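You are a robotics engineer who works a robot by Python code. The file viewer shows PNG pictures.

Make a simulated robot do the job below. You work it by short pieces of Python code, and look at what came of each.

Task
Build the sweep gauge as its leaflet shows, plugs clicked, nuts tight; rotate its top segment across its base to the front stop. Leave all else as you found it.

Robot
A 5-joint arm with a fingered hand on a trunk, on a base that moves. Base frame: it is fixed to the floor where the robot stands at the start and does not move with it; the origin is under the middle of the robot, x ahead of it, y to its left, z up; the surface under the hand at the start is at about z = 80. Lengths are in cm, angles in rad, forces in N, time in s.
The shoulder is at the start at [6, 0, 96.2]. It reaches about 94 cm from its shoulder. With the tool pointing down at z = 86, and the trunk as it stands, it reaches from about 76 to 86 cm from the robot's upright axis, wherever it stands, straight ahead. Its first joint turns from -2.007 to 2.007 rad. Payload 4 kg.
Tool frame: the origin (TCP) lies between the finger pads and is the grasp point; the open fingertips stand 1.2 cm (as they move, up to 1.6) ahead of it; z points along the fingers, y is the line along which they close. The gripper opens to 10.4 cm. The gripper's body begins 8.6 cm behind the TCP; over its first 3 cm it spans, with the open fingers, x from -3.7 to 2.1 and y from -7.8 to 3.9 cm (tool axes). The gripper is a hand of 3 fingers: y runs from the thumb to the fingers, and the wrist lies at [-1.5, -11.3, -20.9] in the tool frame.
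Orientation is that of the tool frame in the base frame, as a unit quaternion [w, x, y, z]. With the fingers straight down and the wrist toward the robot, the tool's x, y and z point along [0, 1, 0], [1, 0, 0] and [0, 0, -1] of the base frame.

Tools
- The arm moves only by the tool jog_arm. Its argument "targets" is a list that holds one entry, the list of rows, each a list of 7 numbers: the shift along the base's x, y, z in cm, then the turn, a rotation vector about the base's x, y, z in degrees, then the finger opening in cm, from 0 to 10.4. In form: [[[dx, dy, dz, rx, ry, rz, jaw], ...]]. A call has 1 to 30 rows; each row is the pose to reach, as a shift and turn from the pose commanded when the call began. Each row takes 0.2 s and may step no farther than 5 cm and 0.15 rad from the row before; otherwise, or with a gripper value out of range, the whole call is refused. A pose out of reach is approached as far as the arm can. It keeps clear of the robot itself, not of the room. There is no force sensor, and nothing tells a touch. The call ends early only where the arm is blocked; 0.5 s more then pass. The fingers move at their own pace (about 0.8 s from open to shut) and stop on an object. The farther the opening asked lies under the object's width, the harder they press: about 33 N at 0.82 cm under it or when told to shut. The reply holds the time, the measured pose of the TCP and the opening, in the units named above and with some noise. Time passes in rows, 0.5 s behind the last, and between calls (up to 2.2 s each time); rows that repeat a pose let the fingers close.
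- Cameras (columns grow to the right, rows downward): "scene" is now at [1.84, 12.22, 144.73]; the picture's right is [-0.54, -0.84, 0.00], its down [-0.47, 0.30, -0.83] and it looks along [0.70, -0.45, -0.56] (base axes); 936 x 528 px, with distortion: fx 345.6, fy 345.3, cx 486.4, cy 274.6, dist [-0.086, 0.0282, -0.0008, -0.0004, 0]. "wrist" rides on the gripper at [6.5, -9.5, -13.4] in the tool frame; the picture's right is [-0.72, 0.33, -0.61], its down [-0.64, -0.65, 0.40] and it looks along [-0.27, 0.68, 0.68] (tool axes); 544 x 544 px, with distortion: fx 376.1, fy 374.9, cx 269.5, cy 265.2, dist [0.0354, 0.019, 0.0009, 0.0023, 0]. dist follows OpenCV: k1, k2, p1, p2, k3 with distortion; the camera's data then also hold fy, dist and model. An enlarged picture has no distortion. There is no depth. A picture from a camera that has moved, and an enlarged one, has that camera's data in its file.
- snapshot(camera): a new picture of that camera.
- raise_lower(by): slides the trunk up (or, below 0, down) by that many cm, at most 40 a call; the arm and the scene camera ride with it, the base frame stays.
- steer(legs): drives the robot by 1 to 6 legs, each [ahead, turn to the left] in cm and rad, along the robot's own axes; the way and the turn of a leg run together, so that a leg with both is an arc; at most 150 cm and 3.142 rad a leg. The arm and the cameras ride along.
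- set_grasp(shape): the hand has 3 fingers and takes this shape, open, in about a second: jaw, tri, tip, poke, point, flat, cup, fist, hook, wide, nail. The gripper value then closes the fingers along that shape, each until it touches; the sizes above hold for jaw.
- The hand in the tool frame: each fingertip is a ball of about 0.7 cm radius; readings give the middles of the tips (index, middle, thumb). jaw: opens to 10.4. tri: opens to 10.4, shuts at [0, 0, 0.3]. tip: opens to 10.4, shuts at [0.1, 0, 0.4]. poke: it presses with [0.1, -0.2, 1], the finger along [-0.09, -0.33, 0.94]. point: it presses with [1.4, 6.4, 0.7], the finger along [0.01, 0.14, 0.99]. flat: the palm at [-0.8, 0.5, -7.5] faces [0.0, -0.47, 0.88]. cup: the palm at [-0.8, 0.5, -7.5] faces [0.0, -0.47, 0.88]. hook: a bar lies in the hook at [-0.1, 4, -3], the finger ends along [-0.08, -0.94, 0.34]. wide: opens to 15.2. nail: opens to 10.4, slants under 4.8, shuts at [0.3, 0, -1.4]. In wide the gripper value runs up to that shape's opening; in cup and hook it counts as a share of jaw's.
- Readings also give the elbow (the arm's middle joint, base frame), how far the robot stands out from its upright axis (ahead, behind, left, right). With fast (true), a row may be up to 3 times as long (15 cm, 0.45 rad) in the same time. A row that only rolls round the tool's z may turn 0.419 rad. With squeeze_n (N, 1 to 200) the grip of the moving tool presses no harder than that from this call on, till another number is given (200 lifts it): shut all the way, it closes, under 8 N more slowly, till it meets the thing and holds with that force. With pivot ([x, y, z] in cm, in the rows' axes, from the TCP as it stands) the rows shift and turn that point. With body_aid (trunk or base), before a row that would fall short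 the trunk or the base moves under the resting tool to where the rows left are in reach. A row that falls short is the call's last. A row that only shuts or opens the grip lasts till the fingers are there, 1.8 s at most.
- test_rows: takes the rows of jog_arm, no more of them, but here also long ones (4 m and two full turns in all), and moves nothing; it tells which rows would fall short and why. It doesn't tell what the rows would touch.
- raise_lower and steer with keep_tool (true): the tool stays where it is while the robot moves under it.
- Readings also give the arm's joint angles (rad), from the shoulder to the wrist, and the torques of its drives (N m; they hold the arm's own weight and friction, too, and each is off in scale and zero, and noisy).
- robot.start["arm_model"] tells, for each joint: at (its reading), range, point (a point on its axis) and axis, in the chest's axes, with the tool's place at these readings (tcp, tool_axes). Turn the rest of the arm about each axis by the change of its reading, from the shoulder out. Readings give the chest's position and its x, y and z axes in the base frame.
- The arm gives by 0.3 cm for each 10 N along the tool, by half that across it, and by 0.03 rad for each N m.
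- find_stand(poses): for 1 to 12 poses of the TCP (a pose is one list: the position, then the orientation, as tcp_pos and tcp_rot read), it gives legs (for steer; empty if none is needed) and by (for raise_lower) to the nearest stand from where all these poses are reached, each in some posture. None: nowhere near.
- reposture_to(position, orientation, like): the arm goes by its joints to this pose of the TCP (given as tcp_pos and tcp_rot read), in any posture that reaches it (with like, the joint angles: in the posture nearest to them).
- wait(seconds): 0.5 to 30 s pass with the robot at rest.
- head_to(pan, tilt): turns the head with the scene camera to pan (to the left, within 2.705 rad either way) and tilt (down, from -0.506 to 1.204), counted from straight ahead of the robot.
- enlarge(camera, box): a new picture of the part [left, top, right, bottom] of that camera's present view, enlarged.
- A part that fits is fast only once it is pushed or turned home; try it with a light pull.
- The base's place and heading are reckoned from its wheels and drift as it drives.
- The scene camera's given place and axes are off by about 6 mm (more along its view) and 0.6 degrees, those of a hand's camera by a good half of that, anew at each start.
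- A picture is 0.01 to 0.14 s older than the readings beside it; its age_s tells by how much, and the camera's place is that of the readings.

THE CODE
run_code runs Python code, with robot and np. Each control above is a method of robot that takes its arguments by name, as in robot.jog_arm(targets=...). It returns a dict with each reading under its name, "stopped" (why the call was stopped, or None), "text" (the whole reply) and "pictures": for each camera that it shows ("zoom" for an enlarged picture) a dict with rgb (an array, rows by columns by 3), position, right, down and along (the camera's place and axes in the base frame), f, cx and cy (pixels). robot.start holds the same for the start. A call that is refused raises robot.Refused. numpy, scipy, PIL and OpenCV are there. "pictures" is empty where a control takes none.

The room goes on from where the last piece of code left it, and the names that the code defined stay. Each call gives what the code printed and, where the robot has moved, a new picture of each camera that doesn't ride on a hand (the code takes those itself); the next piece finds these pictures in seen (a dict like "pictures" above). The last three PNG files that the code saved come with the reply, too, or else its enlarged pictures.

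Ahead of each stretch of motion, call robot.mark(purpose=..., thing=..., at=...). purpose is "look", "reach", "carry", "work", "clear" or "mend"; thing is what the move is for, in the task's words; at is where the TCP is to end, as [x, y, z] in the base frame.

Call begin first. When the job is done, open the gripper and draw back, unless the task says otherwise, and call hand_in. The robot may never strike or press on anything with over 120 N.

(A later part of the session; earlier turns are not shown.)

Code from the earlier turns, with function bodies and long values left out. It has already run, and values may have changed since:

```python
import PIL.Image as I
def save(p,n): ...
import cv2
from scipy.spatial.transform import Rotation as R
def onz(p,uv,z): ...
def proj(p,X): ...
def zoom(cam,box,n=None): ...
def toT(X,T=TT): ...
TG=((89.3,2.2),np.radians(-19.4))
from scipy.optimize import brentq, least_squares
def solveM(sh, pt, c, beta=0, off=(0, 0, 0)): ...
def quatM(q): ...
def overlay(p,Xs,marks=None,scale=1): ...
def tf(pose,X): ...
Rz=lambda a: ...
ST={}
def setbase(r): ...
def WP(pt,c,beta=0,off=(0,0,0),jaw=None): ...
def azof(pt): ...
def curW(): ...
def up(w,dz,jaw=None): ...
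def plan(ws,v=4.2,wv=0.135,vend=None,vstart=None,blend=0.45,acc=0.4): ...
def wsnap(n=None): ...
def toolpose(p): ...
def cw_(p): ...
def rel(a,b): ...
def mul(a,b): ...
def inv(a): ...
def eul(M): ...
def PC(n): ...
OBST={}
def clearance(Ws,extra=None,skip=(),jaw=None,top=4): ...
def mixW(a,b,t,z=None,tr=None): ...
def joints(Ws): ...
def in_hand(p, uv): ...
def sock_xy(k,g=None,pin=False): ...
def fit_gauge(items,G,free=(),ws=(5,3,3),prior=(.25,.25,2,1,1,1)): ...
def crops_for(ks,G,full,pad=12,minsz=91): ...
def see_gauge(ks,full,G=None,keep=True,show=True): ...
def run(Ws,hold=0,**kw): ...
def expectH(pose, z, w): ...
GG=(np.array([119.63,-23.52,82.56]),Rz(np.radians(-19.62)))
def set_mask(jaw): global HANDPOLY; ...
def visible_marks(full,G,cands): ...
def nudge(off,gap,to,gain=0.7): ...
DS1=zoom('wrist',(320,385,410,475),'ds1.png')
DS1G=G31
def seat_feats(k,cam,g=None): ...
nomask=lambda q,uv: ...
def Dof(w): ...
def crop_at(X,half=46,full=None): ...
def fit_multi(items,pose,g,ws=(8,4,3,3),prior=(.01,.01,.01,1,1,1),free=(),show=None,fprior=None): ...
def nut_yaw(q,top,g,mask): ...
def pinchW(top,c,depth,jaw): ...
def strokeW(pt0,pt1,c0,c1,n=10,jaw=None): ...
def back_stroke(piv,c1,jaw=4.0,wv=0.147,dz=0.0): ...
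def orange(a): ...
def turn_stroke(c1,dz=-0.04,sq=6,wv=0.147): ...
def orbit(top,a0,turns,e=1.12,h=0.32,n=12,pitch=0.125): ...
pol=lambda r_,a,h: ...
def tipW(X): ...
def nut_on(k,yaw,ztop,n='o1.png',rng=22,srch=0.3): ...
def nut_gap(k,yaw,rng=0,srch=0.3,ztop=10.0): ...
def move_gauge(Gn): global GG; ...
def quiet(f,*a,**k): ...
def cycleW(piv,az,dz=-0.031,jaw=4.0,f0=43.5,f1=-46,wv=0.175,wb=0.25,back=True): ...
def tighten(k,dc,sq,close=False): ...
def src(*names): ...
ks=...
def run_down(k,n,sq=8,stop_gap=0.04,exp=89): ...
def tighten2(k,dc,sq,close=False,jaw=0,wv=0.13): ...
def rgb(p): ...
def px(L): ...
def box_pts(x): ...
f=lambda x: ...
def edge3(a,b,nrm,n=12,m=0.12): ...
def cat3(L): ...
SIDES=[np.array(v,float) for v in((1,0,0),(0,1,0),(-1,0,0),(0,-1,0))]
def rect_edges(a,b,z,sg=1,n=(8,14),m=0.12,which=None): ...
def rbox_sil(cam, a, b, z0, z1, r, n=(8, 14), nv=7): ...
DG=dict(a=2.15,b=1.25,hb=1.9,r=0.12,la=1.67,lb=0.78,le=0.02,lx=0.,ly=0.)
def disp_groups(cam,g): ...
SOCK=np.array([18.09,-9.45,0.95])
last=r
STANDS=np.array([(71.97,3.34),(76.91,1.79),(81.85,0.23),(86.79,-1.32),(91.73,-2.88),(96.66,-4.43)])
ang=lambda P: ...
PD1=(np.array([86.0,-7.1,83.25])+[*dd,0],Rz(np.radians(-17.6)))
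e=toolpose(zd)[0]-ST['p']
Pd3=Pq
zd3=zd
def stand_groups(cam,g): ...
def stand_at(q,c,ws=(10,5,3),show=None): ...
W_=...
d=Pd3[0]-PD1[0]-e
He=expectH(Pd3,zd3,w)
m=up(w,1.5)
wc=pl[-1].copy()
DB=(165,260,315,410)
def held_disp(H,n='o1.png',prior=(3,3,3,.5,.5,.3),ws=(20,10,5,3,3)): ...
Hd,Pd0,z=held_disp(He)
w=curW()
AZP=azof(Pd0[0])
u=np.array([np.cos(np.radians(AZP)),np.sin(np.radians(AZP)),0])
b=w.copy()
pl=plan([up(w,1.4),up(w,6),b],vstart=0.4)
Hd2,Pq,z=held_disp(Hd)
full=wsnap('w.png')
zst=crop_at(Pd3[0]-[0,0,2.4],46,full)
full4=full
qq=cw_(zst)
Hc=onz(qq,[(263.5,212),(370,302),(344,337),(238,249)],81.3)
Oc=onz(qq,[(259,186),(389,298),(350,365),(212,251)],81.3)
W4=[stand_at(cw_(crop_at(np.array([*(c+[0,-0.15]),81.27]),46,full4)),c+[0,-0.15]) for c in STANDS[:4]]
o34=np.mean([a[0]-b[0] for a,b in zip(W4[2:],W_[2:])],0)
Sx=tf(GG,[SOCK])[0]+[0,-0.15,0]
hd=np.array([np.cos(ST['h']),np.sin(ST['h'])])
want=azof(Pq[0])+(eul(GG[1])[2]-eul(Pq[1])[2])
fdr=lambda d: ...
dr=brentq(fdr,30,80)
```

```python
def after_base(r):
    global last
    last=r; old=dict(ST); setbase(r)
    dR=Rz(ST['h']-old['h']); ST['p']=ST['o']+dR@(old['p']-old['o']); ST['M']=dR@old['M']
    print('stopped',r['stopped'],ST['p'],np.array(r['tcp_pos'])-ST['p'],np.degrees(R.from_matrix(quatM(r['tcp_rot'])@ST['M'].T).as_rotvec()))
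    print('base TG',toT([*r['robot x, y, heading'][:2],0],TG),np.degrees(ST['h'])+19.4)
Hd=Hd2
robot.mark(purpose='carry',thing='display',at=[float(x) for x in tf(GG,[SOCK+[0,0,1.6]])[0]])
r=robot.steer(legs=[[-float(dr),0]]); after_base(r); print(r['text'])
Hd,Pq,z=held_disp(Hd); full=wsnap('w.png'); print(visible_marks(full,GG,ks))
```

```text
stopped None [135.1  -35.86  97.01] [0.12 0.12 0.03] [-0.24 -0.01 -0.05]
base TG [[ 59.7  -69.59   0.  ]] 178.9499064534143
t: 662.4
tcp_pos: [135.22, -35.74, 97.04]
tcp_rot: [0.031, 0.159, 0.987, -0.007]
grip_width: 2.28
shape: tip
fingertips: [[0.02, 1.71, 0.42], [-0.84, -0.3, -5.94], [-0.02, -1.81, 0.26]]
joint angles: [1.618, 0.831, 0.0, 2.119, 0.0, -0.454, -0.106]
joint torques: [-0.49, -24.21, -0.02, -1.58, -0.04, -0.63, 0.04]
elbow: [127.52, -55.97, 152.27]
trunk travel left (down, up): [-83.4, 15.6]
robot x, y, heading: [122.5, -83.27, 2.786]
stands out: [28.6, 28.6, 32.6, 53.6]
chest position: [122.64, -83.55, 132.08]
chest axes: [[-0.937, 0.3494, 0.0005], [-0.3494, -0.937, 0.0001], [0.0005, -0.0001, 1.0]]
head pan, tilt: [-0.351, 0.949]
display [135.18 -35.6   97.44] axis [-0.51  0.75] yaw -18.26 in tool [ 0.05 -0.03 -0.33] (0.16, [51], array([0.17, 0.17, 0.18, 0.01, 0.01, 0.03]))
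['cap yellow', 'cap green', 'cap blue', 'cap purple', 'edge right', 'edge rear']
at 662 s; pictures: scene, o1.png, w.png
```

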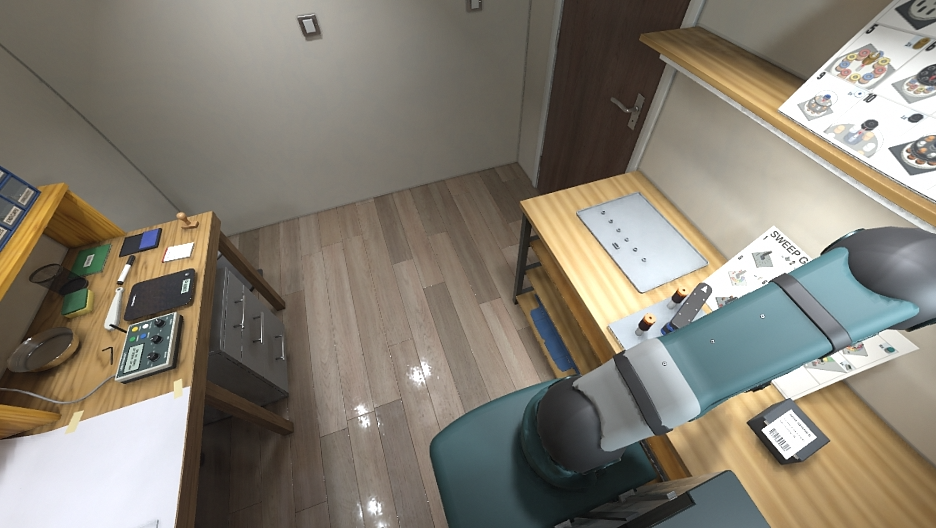

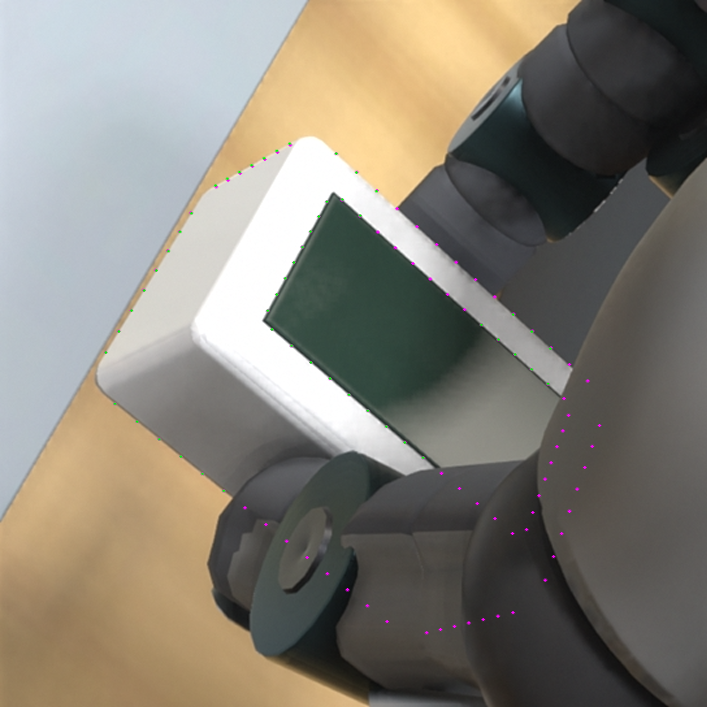

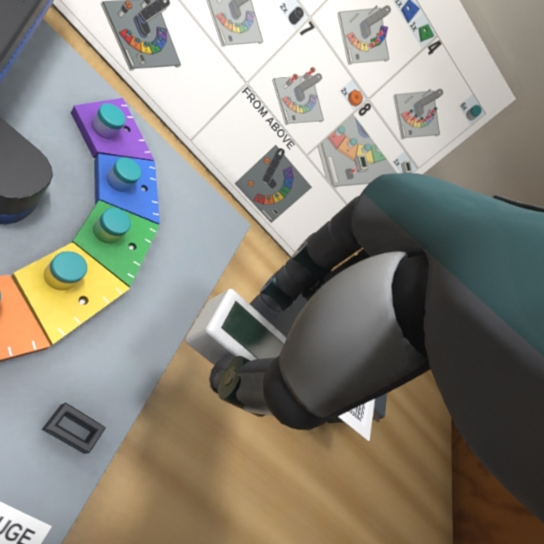

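```python
full5=full; qf=cw_(full)
caps=['yellow','green','blue','purple']; C=onz(qf,[(69,267),(114,222),(127,171),(111,117)],82.56+3.03); C0=tf(GG,[[*sock_xy(c),3.03] for c in caps]); print((C-C0).round(2))
G5=(GG[0]+(C-C0).mean(0),GG[1])
G5=see_gauge(['cap yellow','cap green','cap blue','cap purple','edge right','edge rear'],full,G5,keep=False,show=True); e5=toolpose(full)[0]-ST['p']; print(e5)
KG=dict(a=1.49,b=0.79,h=0.95,a2=1.17,b2=0.47,a3=1.05,b3=0.35,ch=0.12)
def sock_groups(cam,g):
    # origin at the socket's foot on the base top
    a,b,h=g['a'],g['b'],g['h']; Z=np.array([0,0,1.]); half=lambda i:(a,b)[i%2]; face=[(cam@N)>half(i) for i,N in enumerate(SIDES)]
    sil=rect_edges(a,b,0,which=face,n=(10,16),m=0.08)+rect_edges(a,b,h,which=[not f for f in face],n=(10,16),m=0.08)
    for i in range(4):
        j=(i+1)%4
        if face[i]!=face[j]:
            c=SIDES[i]*half(i)+SIDES[j]*half(j); sil.append(edge3(c,c+h*Z,SIDES[j] if face[i] else SIDES[i],7,0.08))
    return [(cat3(sil),lambda a,b:b.mean()>a.mean()+20)]
zk=crop_at(tf(G5,[[18.09,-9.45,0.5]])[0],46,full); DS3=zk
for p,G,n in ((zk,G5,'o1.png'),(DS1,DS1G,None)):
    Pk,gk=fit_multi([(cw_(p),sock_groups,nomask)],mul(G,(np.array([18.09,-9.45,0]),np.eye(3))),KG,ws=(20,10,5,3,3),prior=(.01,.01,1,.5,.5,.002),free=('a','b','h'),show=n)
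    print(tf(inv(G),[Pk[0]])[0].round(3),eul(rel(G,Pk)[1]),{k:round(gk[k],3) for k in 'abh'},fit_multi.info)
```

```text
[[-0.6   0.16  0.  ]
 [-0.71  0.05  0.  ]
 [-0.65 -0.    0.  ]
 [-0.64 -0.08  0.  ]]
gauge [118.63 -24.52  82.73] [  0.32   0.11 -17.08] e 0.06 n [1, 6, 2, 1, 40, 44] sd [0.052, 0.054, 0.036, 0.008, 0.02, 0.029]
[0.16 0.26 0.1 ]
[18.  -9.3 -0. ] [ 0.   -0.   -0.11] {'a': np.float64(1.489), 'b': np.float64(0.796), 'h': np.float64(0.99)} (0.05, [66], array([0.01, 0.01, 0.08, 0.  , 0.  , 0.  , 0.  , 0.  , 0.02]))
[18.05 -9.41  0.  ] [0.   0.   0.05] {'a': np.float64(1.483), 'b': np.float64(0.814), 'h': np.float64(0.989)} (0.05, [59], array([0.01, 0.01, 0.09, 0.01, 0.  , 0.  , 0.01, 0.  , 0.01]))
at 662 s; pictures: o1.png
```

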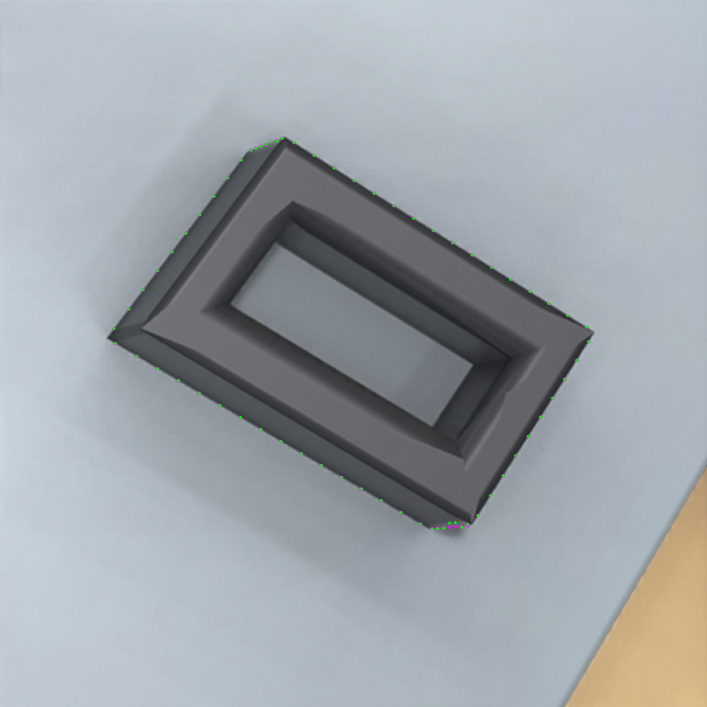

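```python
KG.update(a=1.486,b=0.805,h=0.99)
G5b=(GG[0]+[-0.65,0.05,0.1],Rz(np.radians(-17.1)))
raw=crops_for(['cap yellow','cap green','cap blue','cap purple','edge right','edge rear'],G5b,full5); items=[(cw_(p),k) for p,k in raw]
G5b,g_,O=fit_gauge(items,G5b,ws=(25,14,7,4,3),prior=(.15,.15,1,1,1,.2))
I.fromarray(np.hstack([overlay(q_,[tf(G5b,seat_feats(k,o[3])[0])],o[1],1.0) for q_,k,o in O[:3]])).save('o2.png')
Pk,_=fit_multi([(cw_(DS3),sock_groups,nomask)],mul(G5b,(np.array([18.05,-9.35,0]),np.eye(3))),KG,ws=(20,10,5,3,3),prior=(.01,.01,1,.5,.5,.002)); print(Pk[0],eul(Pk[1]),tf(inv(G5b),[Pk[0]]))
def poseW(H,top,yaw,wy=0.6):
    def f(x):
        p,M,th=solveM(ST['sh'],top,x[0],x[1],H[0]); E=M@H[1]; return np.r_[np.degrees(E[:2,2]),wy*(eul(E)[2]-yaw)]
    x=least_squares(f,[yaw+90,0.01],x_scale=1,diff_step=1e-3).x; print('c,beta',x,'tilt, yaw err',f(x)/[1,1,wy]); return WP(top,x[0],x[1],H[0],jaw=ST['jaw'])
TAB=0.88
tp=toolpose(full5); dM=tp[1]@ST['M'].T; print(np.degrees(R.from_matrix(dM).as_rotvec()))
top=Pk[0]-e5+[0,0,KG['h']+DG['hb']+TAB+1.5]; wt=poseW(Hd,top,eul(Pk[1])[2]); print(wt,curW(),Dof(wt))
```

```text
gauge [118.63 -24.5   82.73] [  0.23   0.08 -17.11] e 0.06 n [1, 4, 3, 5, 40, 44] sd [0.05, 0.049, 0.036, 0.008, 0.02, 0.027]
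[133.09 -38.7   82.67] [  0.23   0.08 -16.82] [[18.   -9.32 -0.  ]]
[-0.24 -0.01 -0.02]
c,beta [72.32 -0.29] tilt, yaw err [-0.4   0.17 -0.84]
[133.01 -38.95  87.62  -0.92  -0.1    0.  ] [135.1  -35.86  97.01  -0.92  -0.1    0.  ] 41.34944473018192
at 662 s; pictures: o2.png
```

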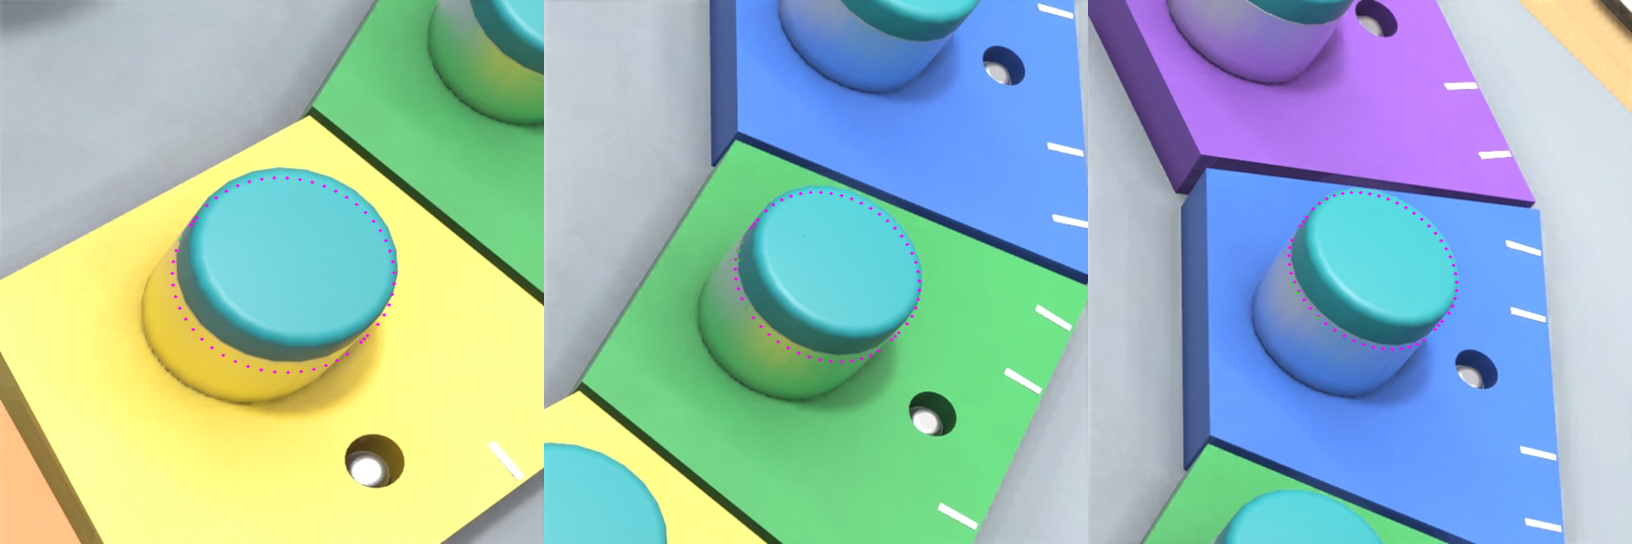

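```python
wt=poseW(Hd,top,-17.15); wa=curW()
move_gauge((G5b[0]-e5*[1,1,0]-[0,0,G5b[0][2]-82.56],Rz(np.radians(-17.12))))
pl=plan([mixW(wa,wt,0.95,wt[2]+3.5,1),wt],vend=0.5); clearance(pl,jaw=2.5); joints(pl); print(len(pl))
robot.mark(purpose='carry',thing='display',at=[float(x) for x in wt[:3]-[0,0,2.4]])
run(pl); Hd,Pq,z=held_disp(Hd,ws=(8,4,3)); full=wsnap('w.png'); zk=crop_at(Pk[0]+[0,0,0.5],46,full); save(zk,'o2.png')
```

```text
c,beta [72.18 -0.3 ] tilt, yaw err [-0.31  0.13 -0.65]
clear: [('in yellow', (6.5, 5, 6)), ('in orange', (7.4, 5, 5)), ('in green', (9.1, 5, 7)), ('in red', (11.1, 5, 0))]
q min [ 1.6   0.87  2.09 -0.7  -0.1 ] max [ 1.61  1.1   2.15 -0.52 -0.09] D 39.7..41.4
6
t 664.0 tcp [133.04 -38.79  87.67] err [0.03 0.16 0.05] rot err deg [-0.23  0.09 -0.14] grip 2.28 tips [[0.02, 1.71, 0.42], [-0.84, -0.3, -5.94], [-0.02, -1.81, 0.26]] tq [-0.04, -25.4, -0.14, -0.3, -0.03, -0.72, -0.02] stopped None
display [132.89 -38.84  87.93] axis [-0.35  0.76] yaw -18.22 in tool [ 0.06 -0.05 -0.36] (0.18, [51], array([0.17, 0.16, 0.17, 0.01, 0.01, 0.03]))
at 664 s; pictures: scene, o1.png, w.png, o2.png
```

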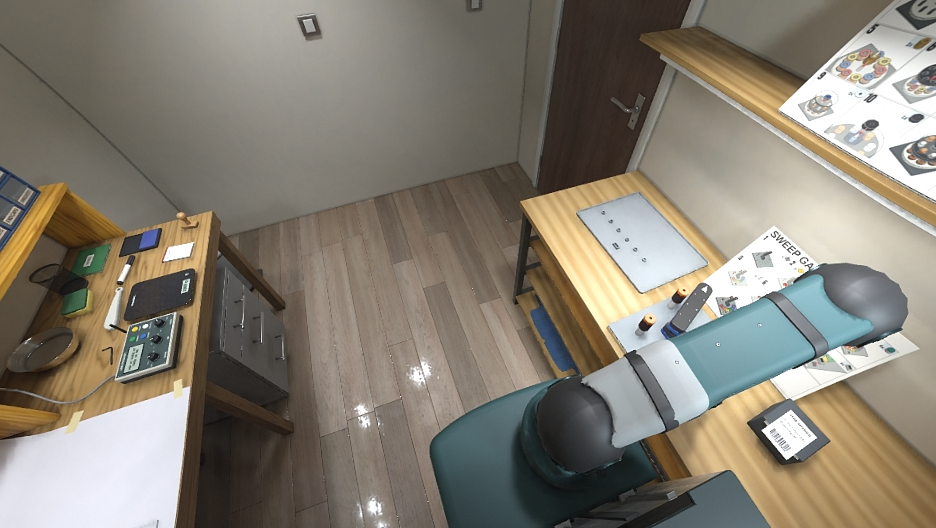

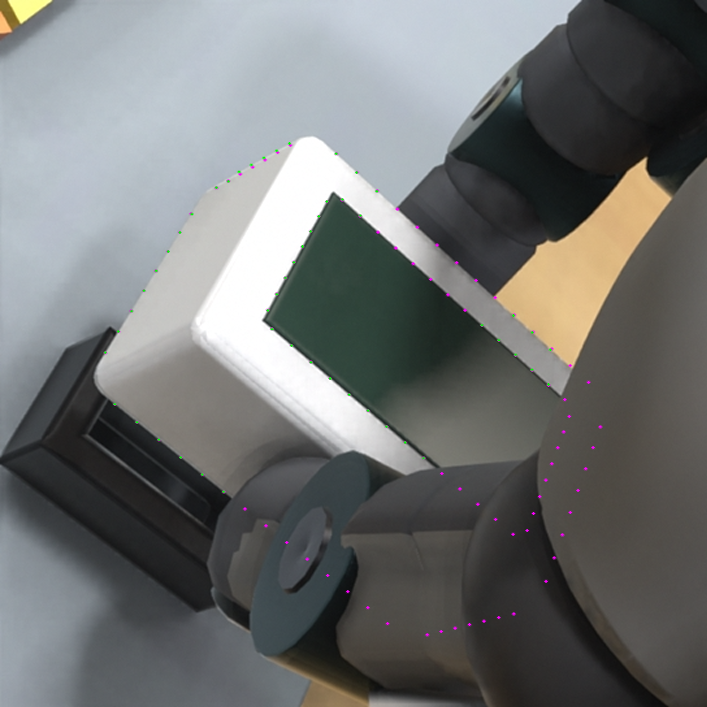

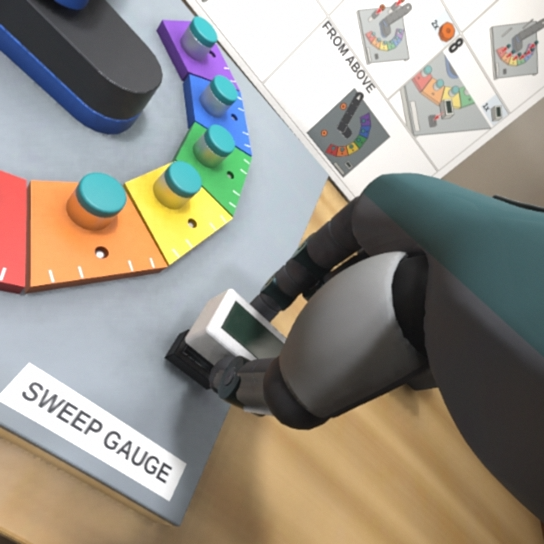

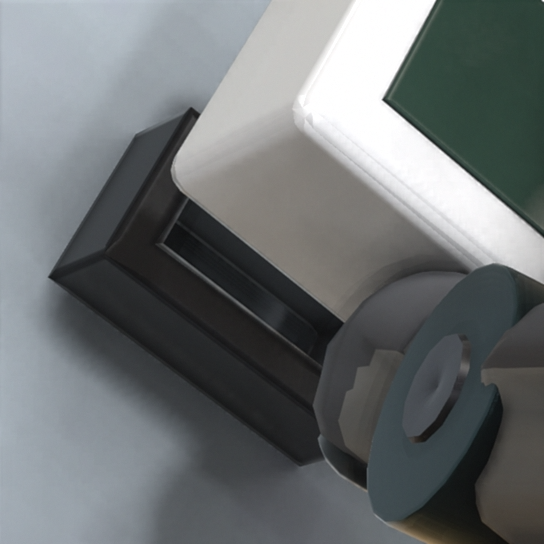

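```python
def look_disp(H,marks,Kg=None,sock=True):
    full=wsnap(); H,Pq,z=held_disp(H,ws=(8,4,3)); dt=toolpose(full)[0]-toolpose(z)[0]
    G=see_gauge(marks,full,GG,keep=False,show=False)
    def hid(q,uv):
        c=np.array([[sx*(DG['a']+.03),sy*(DG['b']+.03),zz] for sx in(-1,1) for sy in(-1,1) for zz in(0,-DG['hb']-.03)])
        poly=cv2.convexHull(proj(q,tf(Pq,c)).astype('f4')); return in_hand(q,uv)|np.array([cv2.pointPolygonTest(poly,(float(a),float(b)),False)>=0 for a,b in uv])
    K=mul(G,(SOCK0,np.eye(3)))
    if sock:
        zk=crop_at(K[0]+[0,0,0.5],46,full); K2,_=fit_multi([(cw_(zk),sock_groups,hid)],K,KG,ws=(12,6,3,3),prior=(.01,.01,.2,.5,.5,.002),show='o2.png'); print('socket in gauge',tf(inv(G),[K2[0]])[0].round(3),fit_multi.info[:2])
        if Kg=='use': K=K2
    tip=tf(Pq,[[0,0,-DG['hb']-TAB]])[0]+dt; off=tip-tf(K,[[0,0,KG['h']]])[0]
    print('dt',dt.round(3),'tab tip - socket top',off.round(3),'in gauge axes',(G[1].T@off).round(3),'rel eul',eul(G[1].T@Pq[1])); return H,off,G,K
SOCK0=np.array([18.03,-9.36,0])
print(visible_marks(full,GG,ks))
Hd,off,G6,K6=look_disp(Hd,['label','cap orange','cap yellow','cap green','cap blue','edge right','edge front'],'use')
```

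```text
['cap orange', 'cap yellow', 'cap green', 'cap blue', 'cap purple', 'label', 'edge front', 'edge right', 'edge rear']
display [132.89 -38.84  87.94] axis [-0.36  0.76] yaw -18.22 in tool [ 0.06 -0.05 -0.36] (0.19, [51], array([0.17, 0.16, 0.17, 0.01, 0.01, 0.03]))
gauge [118.53 -24.43  82.4 ] [ -0.06  -0.28 -17.33] e 0.24 n [55, 18, 17, 7, 12, 18, 0] sd [0.019, 0.03, 0.013, 0.004, 0.004, 0.007]
socket in gauge [18.06 -9.44 -0.  ] (0.15, [32])
dt [0. 0. 0.] tab tip - socket top [-0.06 -0.06  1.56] in gauge axes [-0.03 -0.08  1.56] rel eul [-0.55 -0.3  -0.9 ]
at 664 s; pictures: o1.png, o2.png
```

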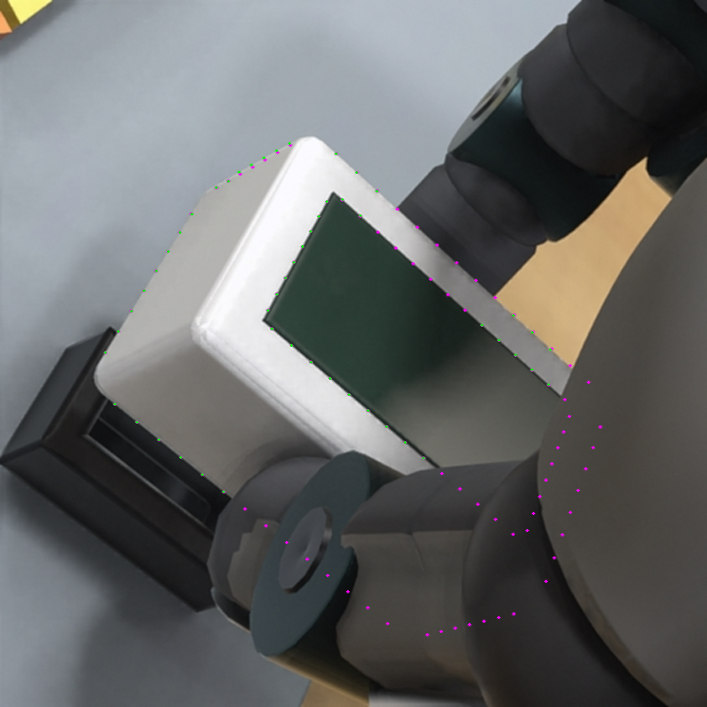

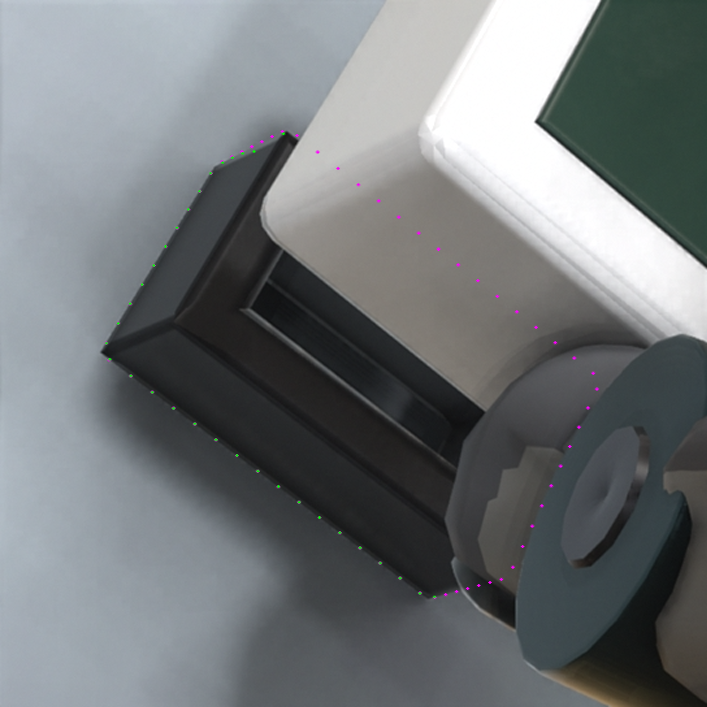

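```python
SOCK0=np.array([18.06,-9.44,0]); MK=['label','cap orange','cap yellow','cap green','cap blue','edge right']
nudge(off,off[2],0.2,0.8)
Hd,off,G7,K7=look_disp(Hd,MK)
```

```text
t 664.8 tcp [133.11 -38.74  86.36] err [0.06 0.16 0.1 ] rot err deg [-0.23  0.09 -0.12] grip 2.28 tips [[0.02, 1.71, 0.42], [-0.84, -0.3, -5.94], [-0.02, -1.81, 0.26]] tq [-0.14, -24.76, -0.2, -0.39, -0.06, -0.71, -0.02] stopped None
display [133.01 -38.62  86.67] axis [-0.25  0.74] yaw -18.09 in tool [ 0.06 -0.05 -0.36] (0.13, [51], array([0.17, 0.17, 0.19, 0.01, 0.01, 0.03]))
gauge [118.59 -24.3   82.4 ] [ -0.14  -0.35 -17.39] e 0.29 n [56, 22, 16, 12, 14, 17] sd [0.017, 0.03, 0.014, 0.004, 0.004, 0.007]
socket in gauge [17.98 -9.43  0.  ] (0.23, [7])
dt [0. 0. 0.] tab tip - socket top [0.03 0.04 0.26] in gauge axes [0.02 0.05 0.26] rel eul [-0.49 -0.12 -0.7 ]
at 665 s; pictures: scene, o1.png, o2.png
```

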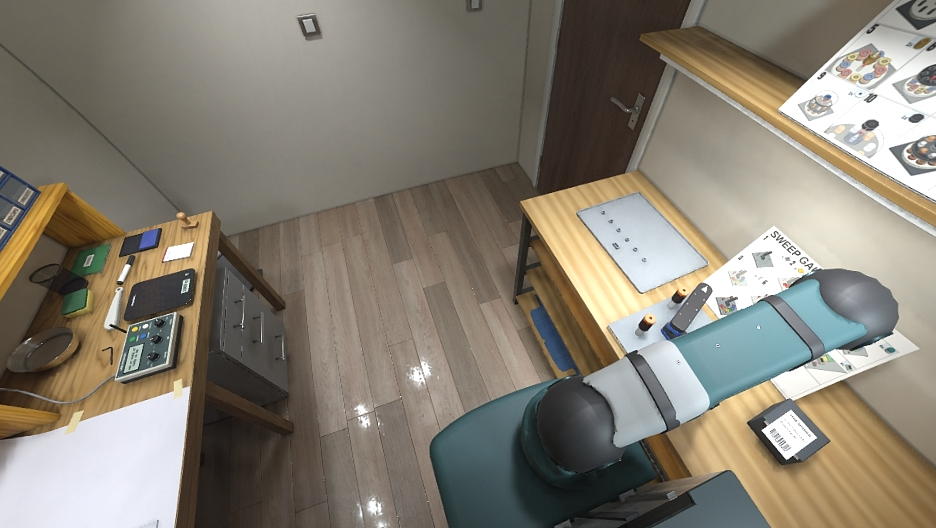

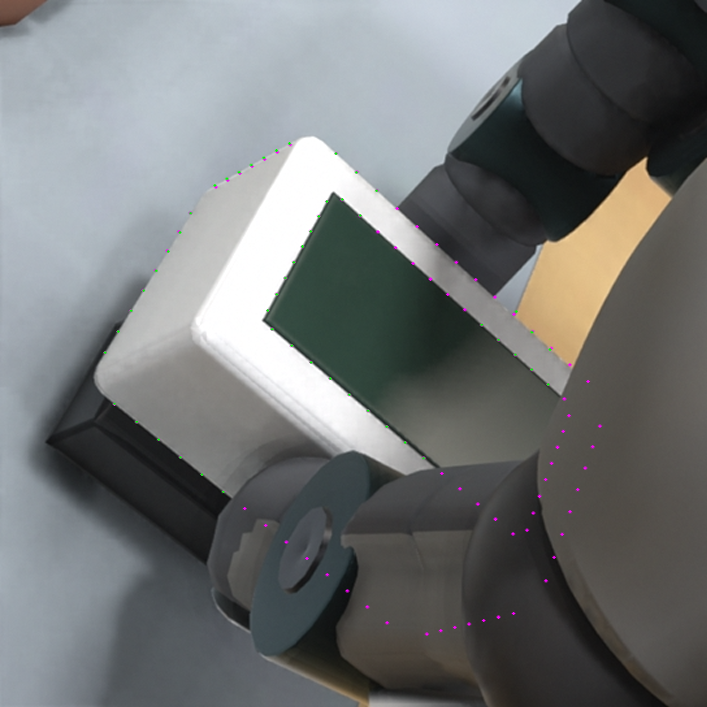

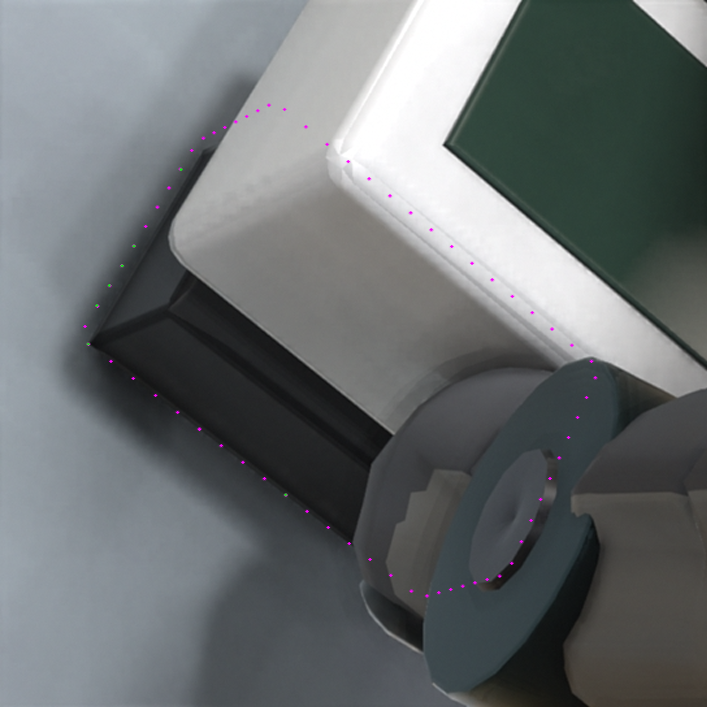

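```python
nudge(off,off[2],-0.42,0.6)
H1,off,G8,K8=look_disp(Hd,MK,sock=False); print(H1[0]-Hd[0],np.degrees(R.from_matrix(H1[1]@Hd[1].T).as_rotvec()))
```

```text
t 665.6 tcp [133.13 -38.77  85.8 ] err [0.1  0.16 0.23] rot err deg [-0.23  0.09 -0.13] grip 2.28 tips [[0.02, 1.71, 0.42], [-0.84, -0.3, -5.94], [-0.02, -1.81, 0.26]] tq [-0.02, -23.23, -0.15, -0.27, -0.01, -0.56, 0.0] stopped None
display [132.95 -38.73  86.09] axis [0.73 0.86] yaw -17.99 in tool [ 0.05 -0.06 -0.39] (0.13, [51], array([0.17, 0.17, 0.19, 0.01, 0.01, 0.03]))
gauge [118.52 -24.38  82.41] [ -0.01  -0.21 -17.39] e 0.27 n [56, 22, 14, 12, 18, 17] sd [0.017, 0.03, 0.014, 0.004, 0.004, 0.007]
dt [0. 0. 0.] tab tip - socket top [-0.03  0.01 -0.27] in gauge axes [-0.03  0.   -0.27] rel eul [-1.04  0.64 -0.6 ]
[-0.01 -0.01 -0.03] [ 0.53  0.76 -0.12]
at 666 s; pictures: scene, o1.png
```

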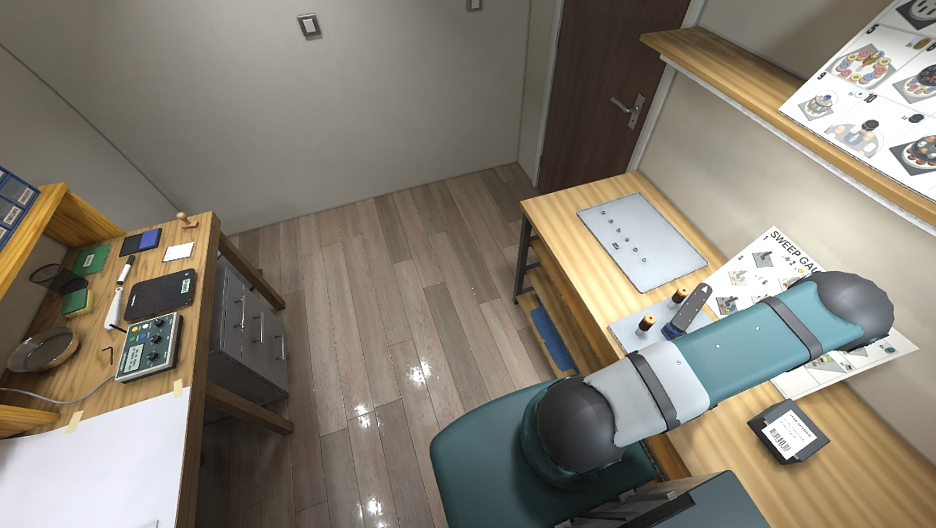

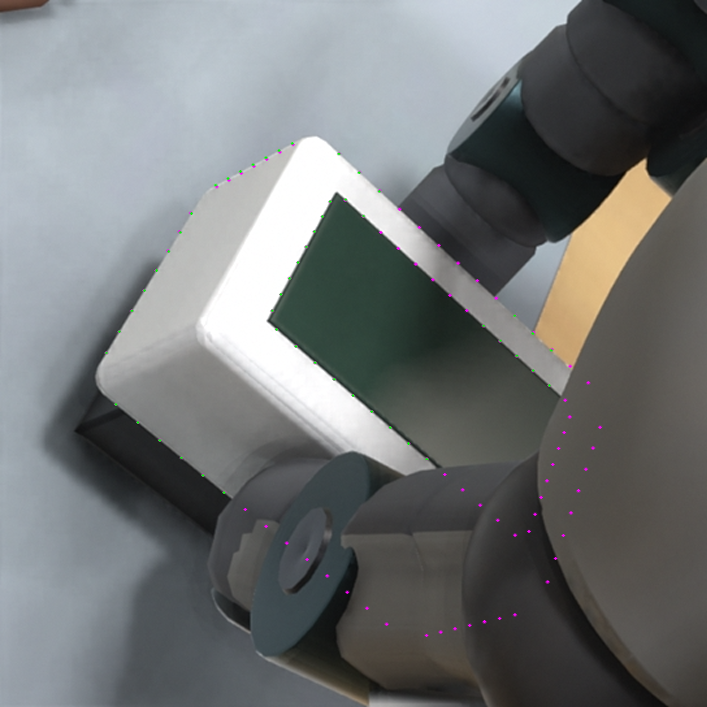

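```python
robot.mark(purpose='work',thing='display',at=[float(x) for x in curW()[:3]-[0,0,0.6]])
w=curW(); run([up(w,-0.15),up(w,-0.3)],squeeze_n=18)
H2,off,G8,K8=look_disp(H1,MK,sock=False); print(H2[0]-Hd[0],np.degrees(R.from_matrix(H2[1]@Hd[1].T).as_rotvec()))
```

```text
t 666.3 tcp [133.08 -38.69  85.77] err [0.05 0.24 0.5 ] rot err deg [-0.12  0.07 -0.12] grip 2.16 tips [[0.14, 1.77, 0.36], [-0.83, -0.21, -5.72], [-0.19, -1.72, 0.19]] tq [-0.49, -19.29, -0.12, 0.78, -0.02, 0.12, -0.03] stopped None
display [133.05 -38.76  86.09] axis [0.77 1.92] yaw -12.69 in tool [ 0.03 -0.01 -0.45] (0.14, [51], array([0.17, 0.18, 0.2 , 0.01, 0.01, 0.03]))
gauge [118.6  -24.47  82.46] [ -0.09  -0.23 -17.31] e 0.26 n [56, 21, 15, 12, 16, 18] sd [0.017, 0.028, 0.014, 0.004, 0.004, 0.007]
dt [0. 0. 0.] tab tip - socket top [-0.02 -0.01 -0.34] in gauge axes [-0.02 -0.01 -0.34] rel eul [-1.93  0.55  4.62]
[-0.03  0.04 -0.09] [ 1.33  0.6  -5.41]
at 666 s; pictures: scene, o1.png
```

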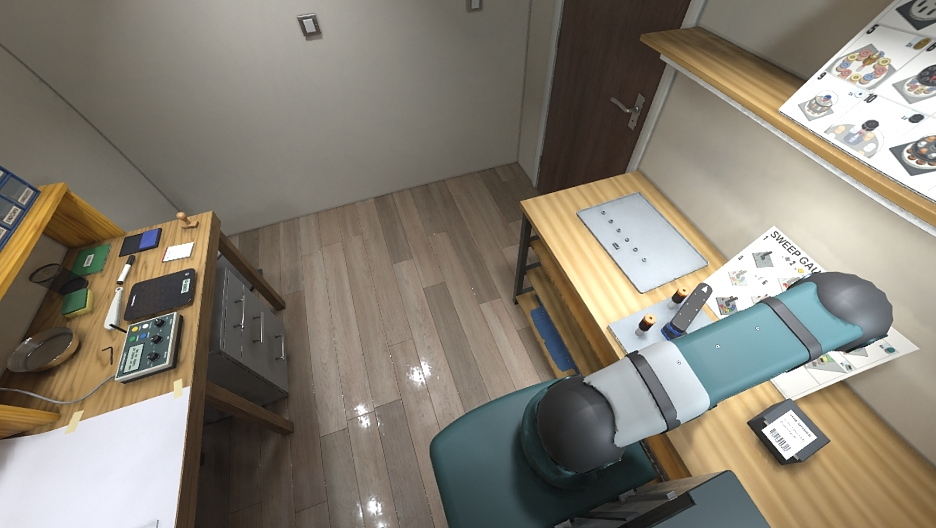

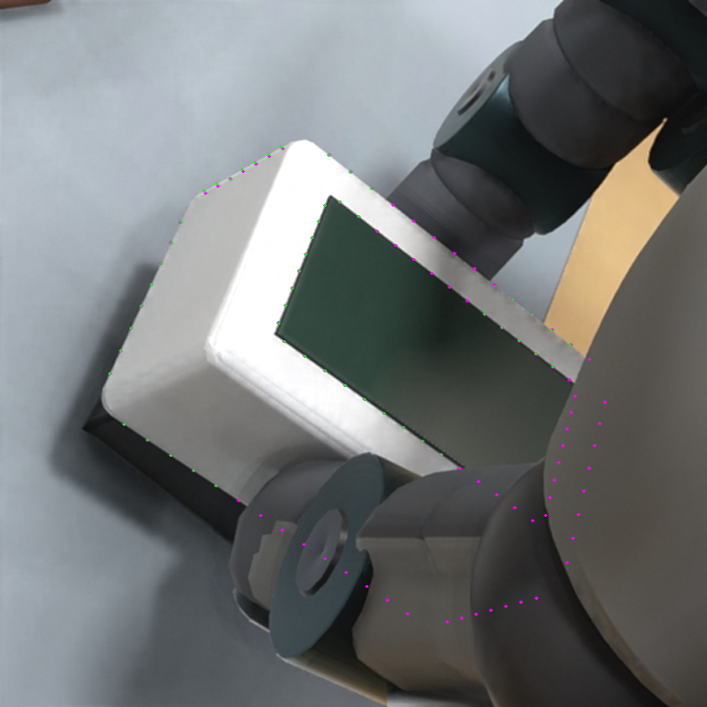

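```python
robot.mark(purpose='mend',thing='display',at=[float(x) for x in curW()[:3]+[0,0,0.75]])
w=curW(); run([up(w,0.4),up(w,0.75)],squeeze_n=10)
H3,off,G8,K8=look_disp(H2,MK,sock=False); print(H3[0]-Hd[0],np.degrees(R.from_matrix(H3[1]@Hd[1].T).as_rotvec()))
q3=cw_(DS3); K3,_=fit_multi([(q3,sock_groups,nomask)],mul(G5b,(np.array([18.0,-9.32,0]),np.eye(3))),KG,ws=(10,5,3,3),prior=(.01,.01,1,.5,.5,.5)); print(K3[0],eul(K3[1]),fit_multi.info)
for nm,L,zz in (('chamfer top',[(296,201),(545,347),(466,470),(200,310)],0.99),('hole top',[(293,213),(510,359),(459,447),(230,303)],0.87),('floor',[(278,241),(474,365),(436,427)],0.0)):
    X=tf(inv(K3),onz(q3,(np.array(L)+.5)/1.3-.5,K3[0][2]+zz)); print(nm,X.round(3).tolist())
im=cv2.resize(rgb(DS3)[80:430,60:480],None,fx=2.6,fy=2.6,interpolation=cv2.INTER_CUBIC); I.fromarray(np.clip(im.astype(float)*1.9-30,0,255).astype('uint8')).save('o2.png')
```

```text
t 667.1 tcp [133.09 -38.74  86.09] err [0.06 0.19 0.07] rot err deg [-0.23  0.09 -0.13] grip 2.06 tips [[-0.04, 1.69, 0.43], [-0.83, -0.21, -5.72], [0.0, -1.78, 0.26]] tq [-0.24, -24.51, -0.19, -0.34, -0.05, -0.61, 0.01] stopped None
display [132.86 -38.72  86.39] axis [0.16 0.75] yaw -17.27 in tool [ 0.05 -0.08 -0.36] (0.11, [51], array([0.17, 0.18, 0.19, 0.01, 0.01, 0.03]))
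gauge [118.45 -24.39  82.36] [ -0.02  -0.35 -17.34] e 0.26 n [56, 19, 14, 11, 16, 18] sd [0.017, 0.03, 0.014, 0.004, 0.004, 0.007]
dt [0. 0. 0.] tab tip - socket top [-0.02  0.02  0.04] in gauge axes [-0.03  0.02  0.04] rel eul [-0.74  0.28  0.07]
[-0.01 -0.03 -0.  ] [ 0.25  0.39 -0.77]
[133.16 -38.66  82.39] [  0.23   0.08 -17.19] (0.22, [66], array([0.01, 0.01, 0.08, 0.01, 0.01, 0.04]))
chamfer top [[-1.111, 0.465, 0.987], [1.238, 0.52, 0.99], [1.241, -0.502, 0.994], [-1.211, -0.502, 0.99]]
hole top [[-1.051, 0.409, 0.867], [1.079, 0.341, 0.87], [1.123, -0.37, 0.873], [-1.034, -0.338, 0.87]]
floor [[-0.85, 0.37, -0.003], [1.083, 0.35, 0.0], [1.104, -0.172, 0.002]]
at 667 s; pictures: scene, o1.png, o2.png
```

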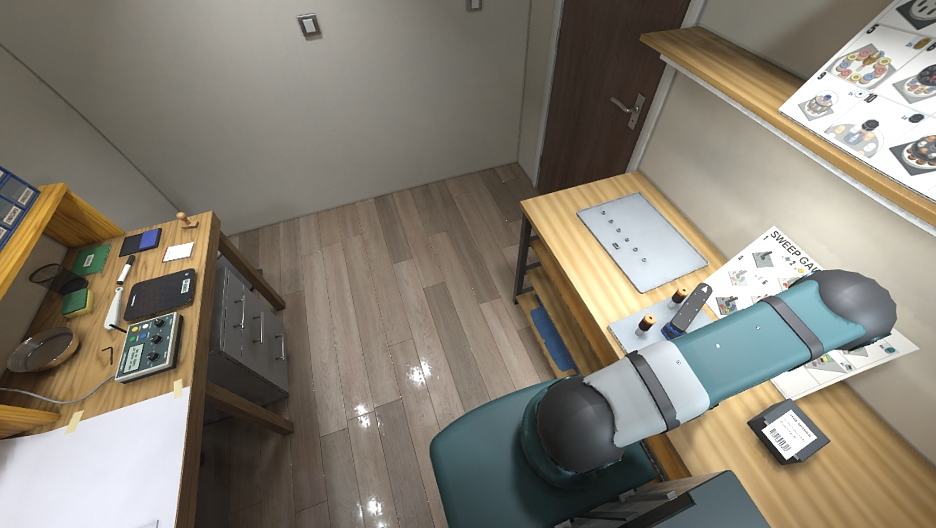

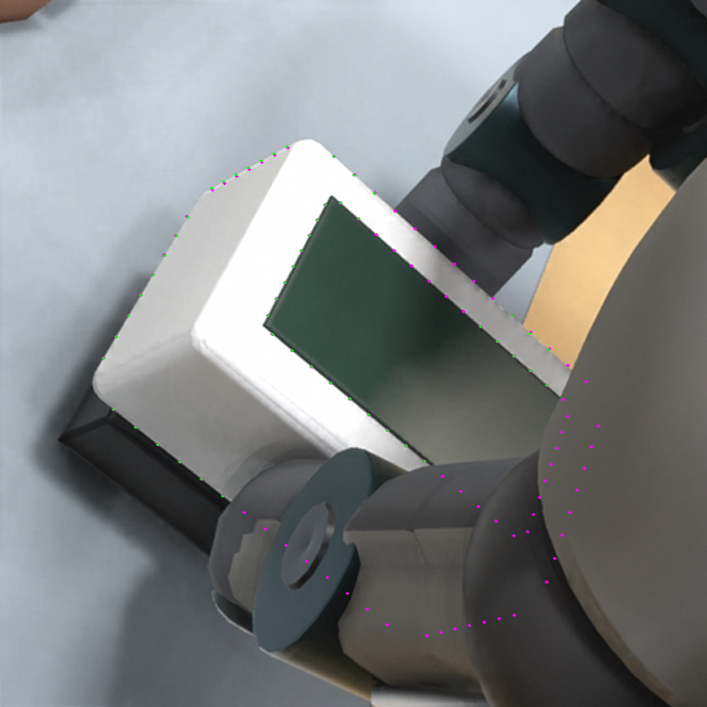

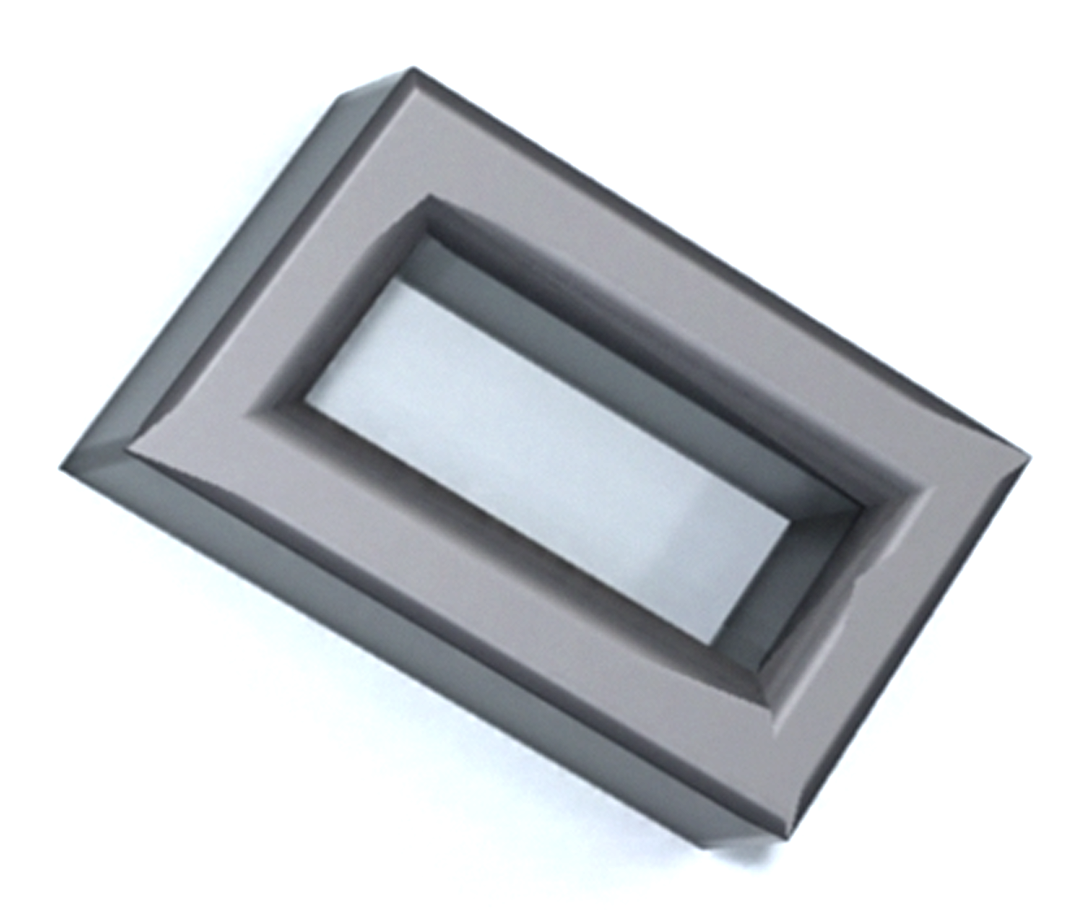

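```python
robot.mark(purpose='work',thing='display',at=[float(x) for x in curW()[:3]-[0,0,0.9]])
w=curW(); run([up(w,-0.25),up(w,-0.5),up(w,-0.68)],squeeze_n=10)
H4,off,G8,K8=look_disp(H3,MK,sock=False); print(H4[0]-H3[0],np.degrees(R.from_matrix(H4[1]@H3[1].T).as_rotvec()))
```

```text
t 668.0 tcp [133.08 -38.72  85.71] err [0.05 0.21 0.37] rot err deg [-0.23  0.09 -0.13] grip 2.24 tips [[-0.04, 1.69, 0.43], [-0.83, -0.21, -5.72], [0.03, -1.89, 0.32]] tq [-0.31, -20.73, -0.22, 0.25, -0.02, -0.04, -0.08] stopped None
display [132.91 -38.67  86.1 ] axis [1.03 0.46] yaw -17.97 in tool [ 0.04 -0.08 -0.45] (0.15, [50], array([0.17, 0.18, 0.21, 0.01, 0.01, 0.03]))
gauge [118.49 -24.3   82.49] [  0.1   -0.27 -17.41] e 0.28 n [56, 20, 14, 12, 17, 17] sd [0.017, 0.031, 0.014, 0.004, 0.004, 0.007]
dt [0. 0. 0.] tab tip - socket top [-0.03  0.01 -0.34] in gauge axes [-0.04  0.   -0.34] rel eul [-0.86  1.1  -0.56]
[-0.02 -0.01 -0.09] [0.19 0.83 0.6 ]
at 668 s; pictures: scene, o1.png
```

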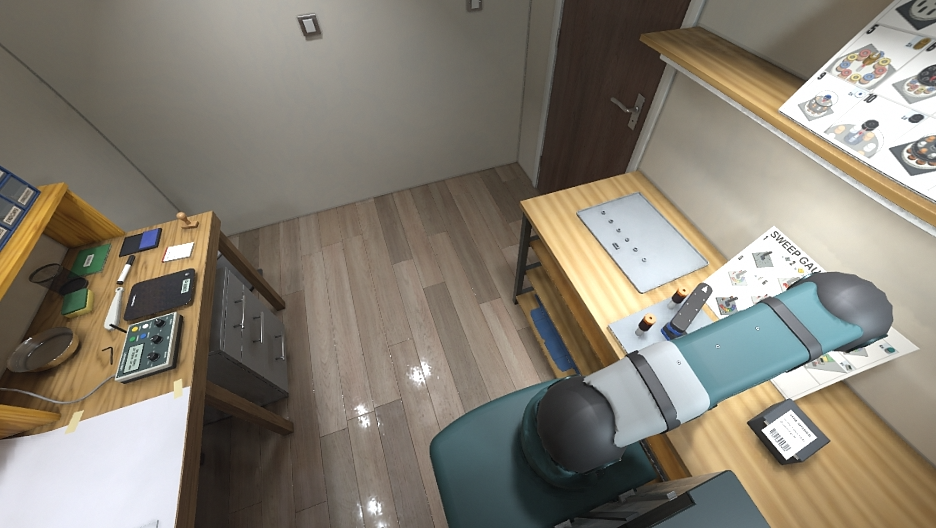

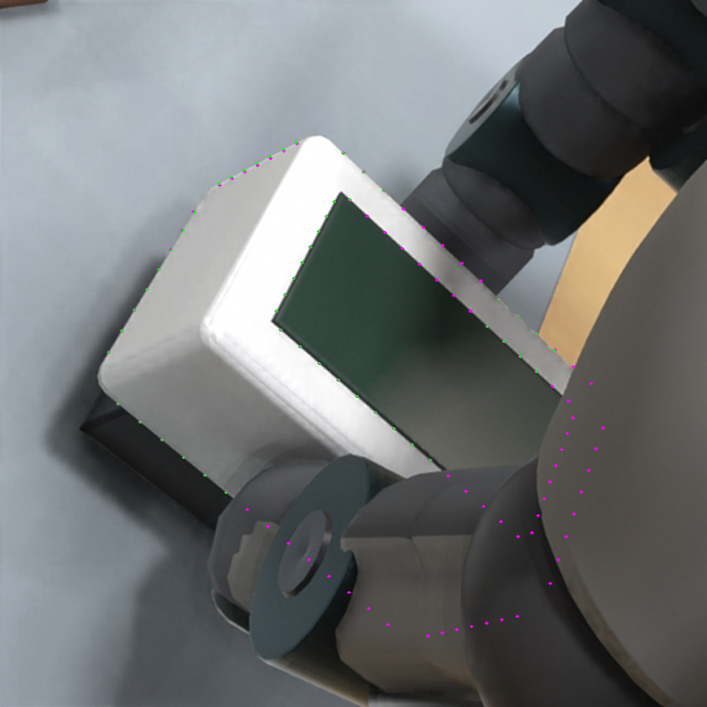

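```python
gy=GG[1][:,1]; gx=GG[1][:,0]
w=curW(); a=w.copy(); a[:3]-=0.13*gy; b=w.copy(); b[:3]-=0.26*gy; run([a,b],squeeze_n=10)
H5,off,G8,K8=look_disp(H4,MK,sock=False); print(H5[0]-H3[0],np.degrees(R.from_matrix(H5[1]@H3[1].T).as_rotvec())); print(last['elbow'],ST['sh'])
```

```text
t 668.5 tcp [133.17 -38.92  85.73] err [0.21 0.26 0.39] rot err deg [-0.16 -0.16 -0.09] grip 2.25 tips [[-0.04, 1.69, 0.43], [-0.83, -0.21, -5.72], [0.04, -1.83, 0.19]] tq [0.01, -18.88, -0.13, 1.39, -0.04, 0.32, -0.12] stopped None
display [133.1  -38.73  86.04] axis [ 0.97 -0.34] yaw -18.06 in tool [ 0.03 -0.04 -0.45] (0.18, [50], array([0.17, 0.17, 0.2 , 0.01, 0.01, 0.03]))
gauge [118.66 -24.33  82.4 ] [ -0.    -0.32 -17.33] e 0.30 n [56, 22, 15, 10, 14, 17] sd [0.018, 0.03, 0.014, 0.004, 0.004, 0.007]
dt [0. 0. 0.] tab tip - socket top [-0.03  0.01 -0.34] in gauge axes [-0.04 -0.   -0.34] rel eul [ 0.02  1.35 -0.73]
[-0.02  0.04 -0.09] [-0.56  1.1   0.82]
[129.18, -51.09, 142.02] [117.02 -81.44 132.08]
at 668 s; pictures: scene, o1.png
```

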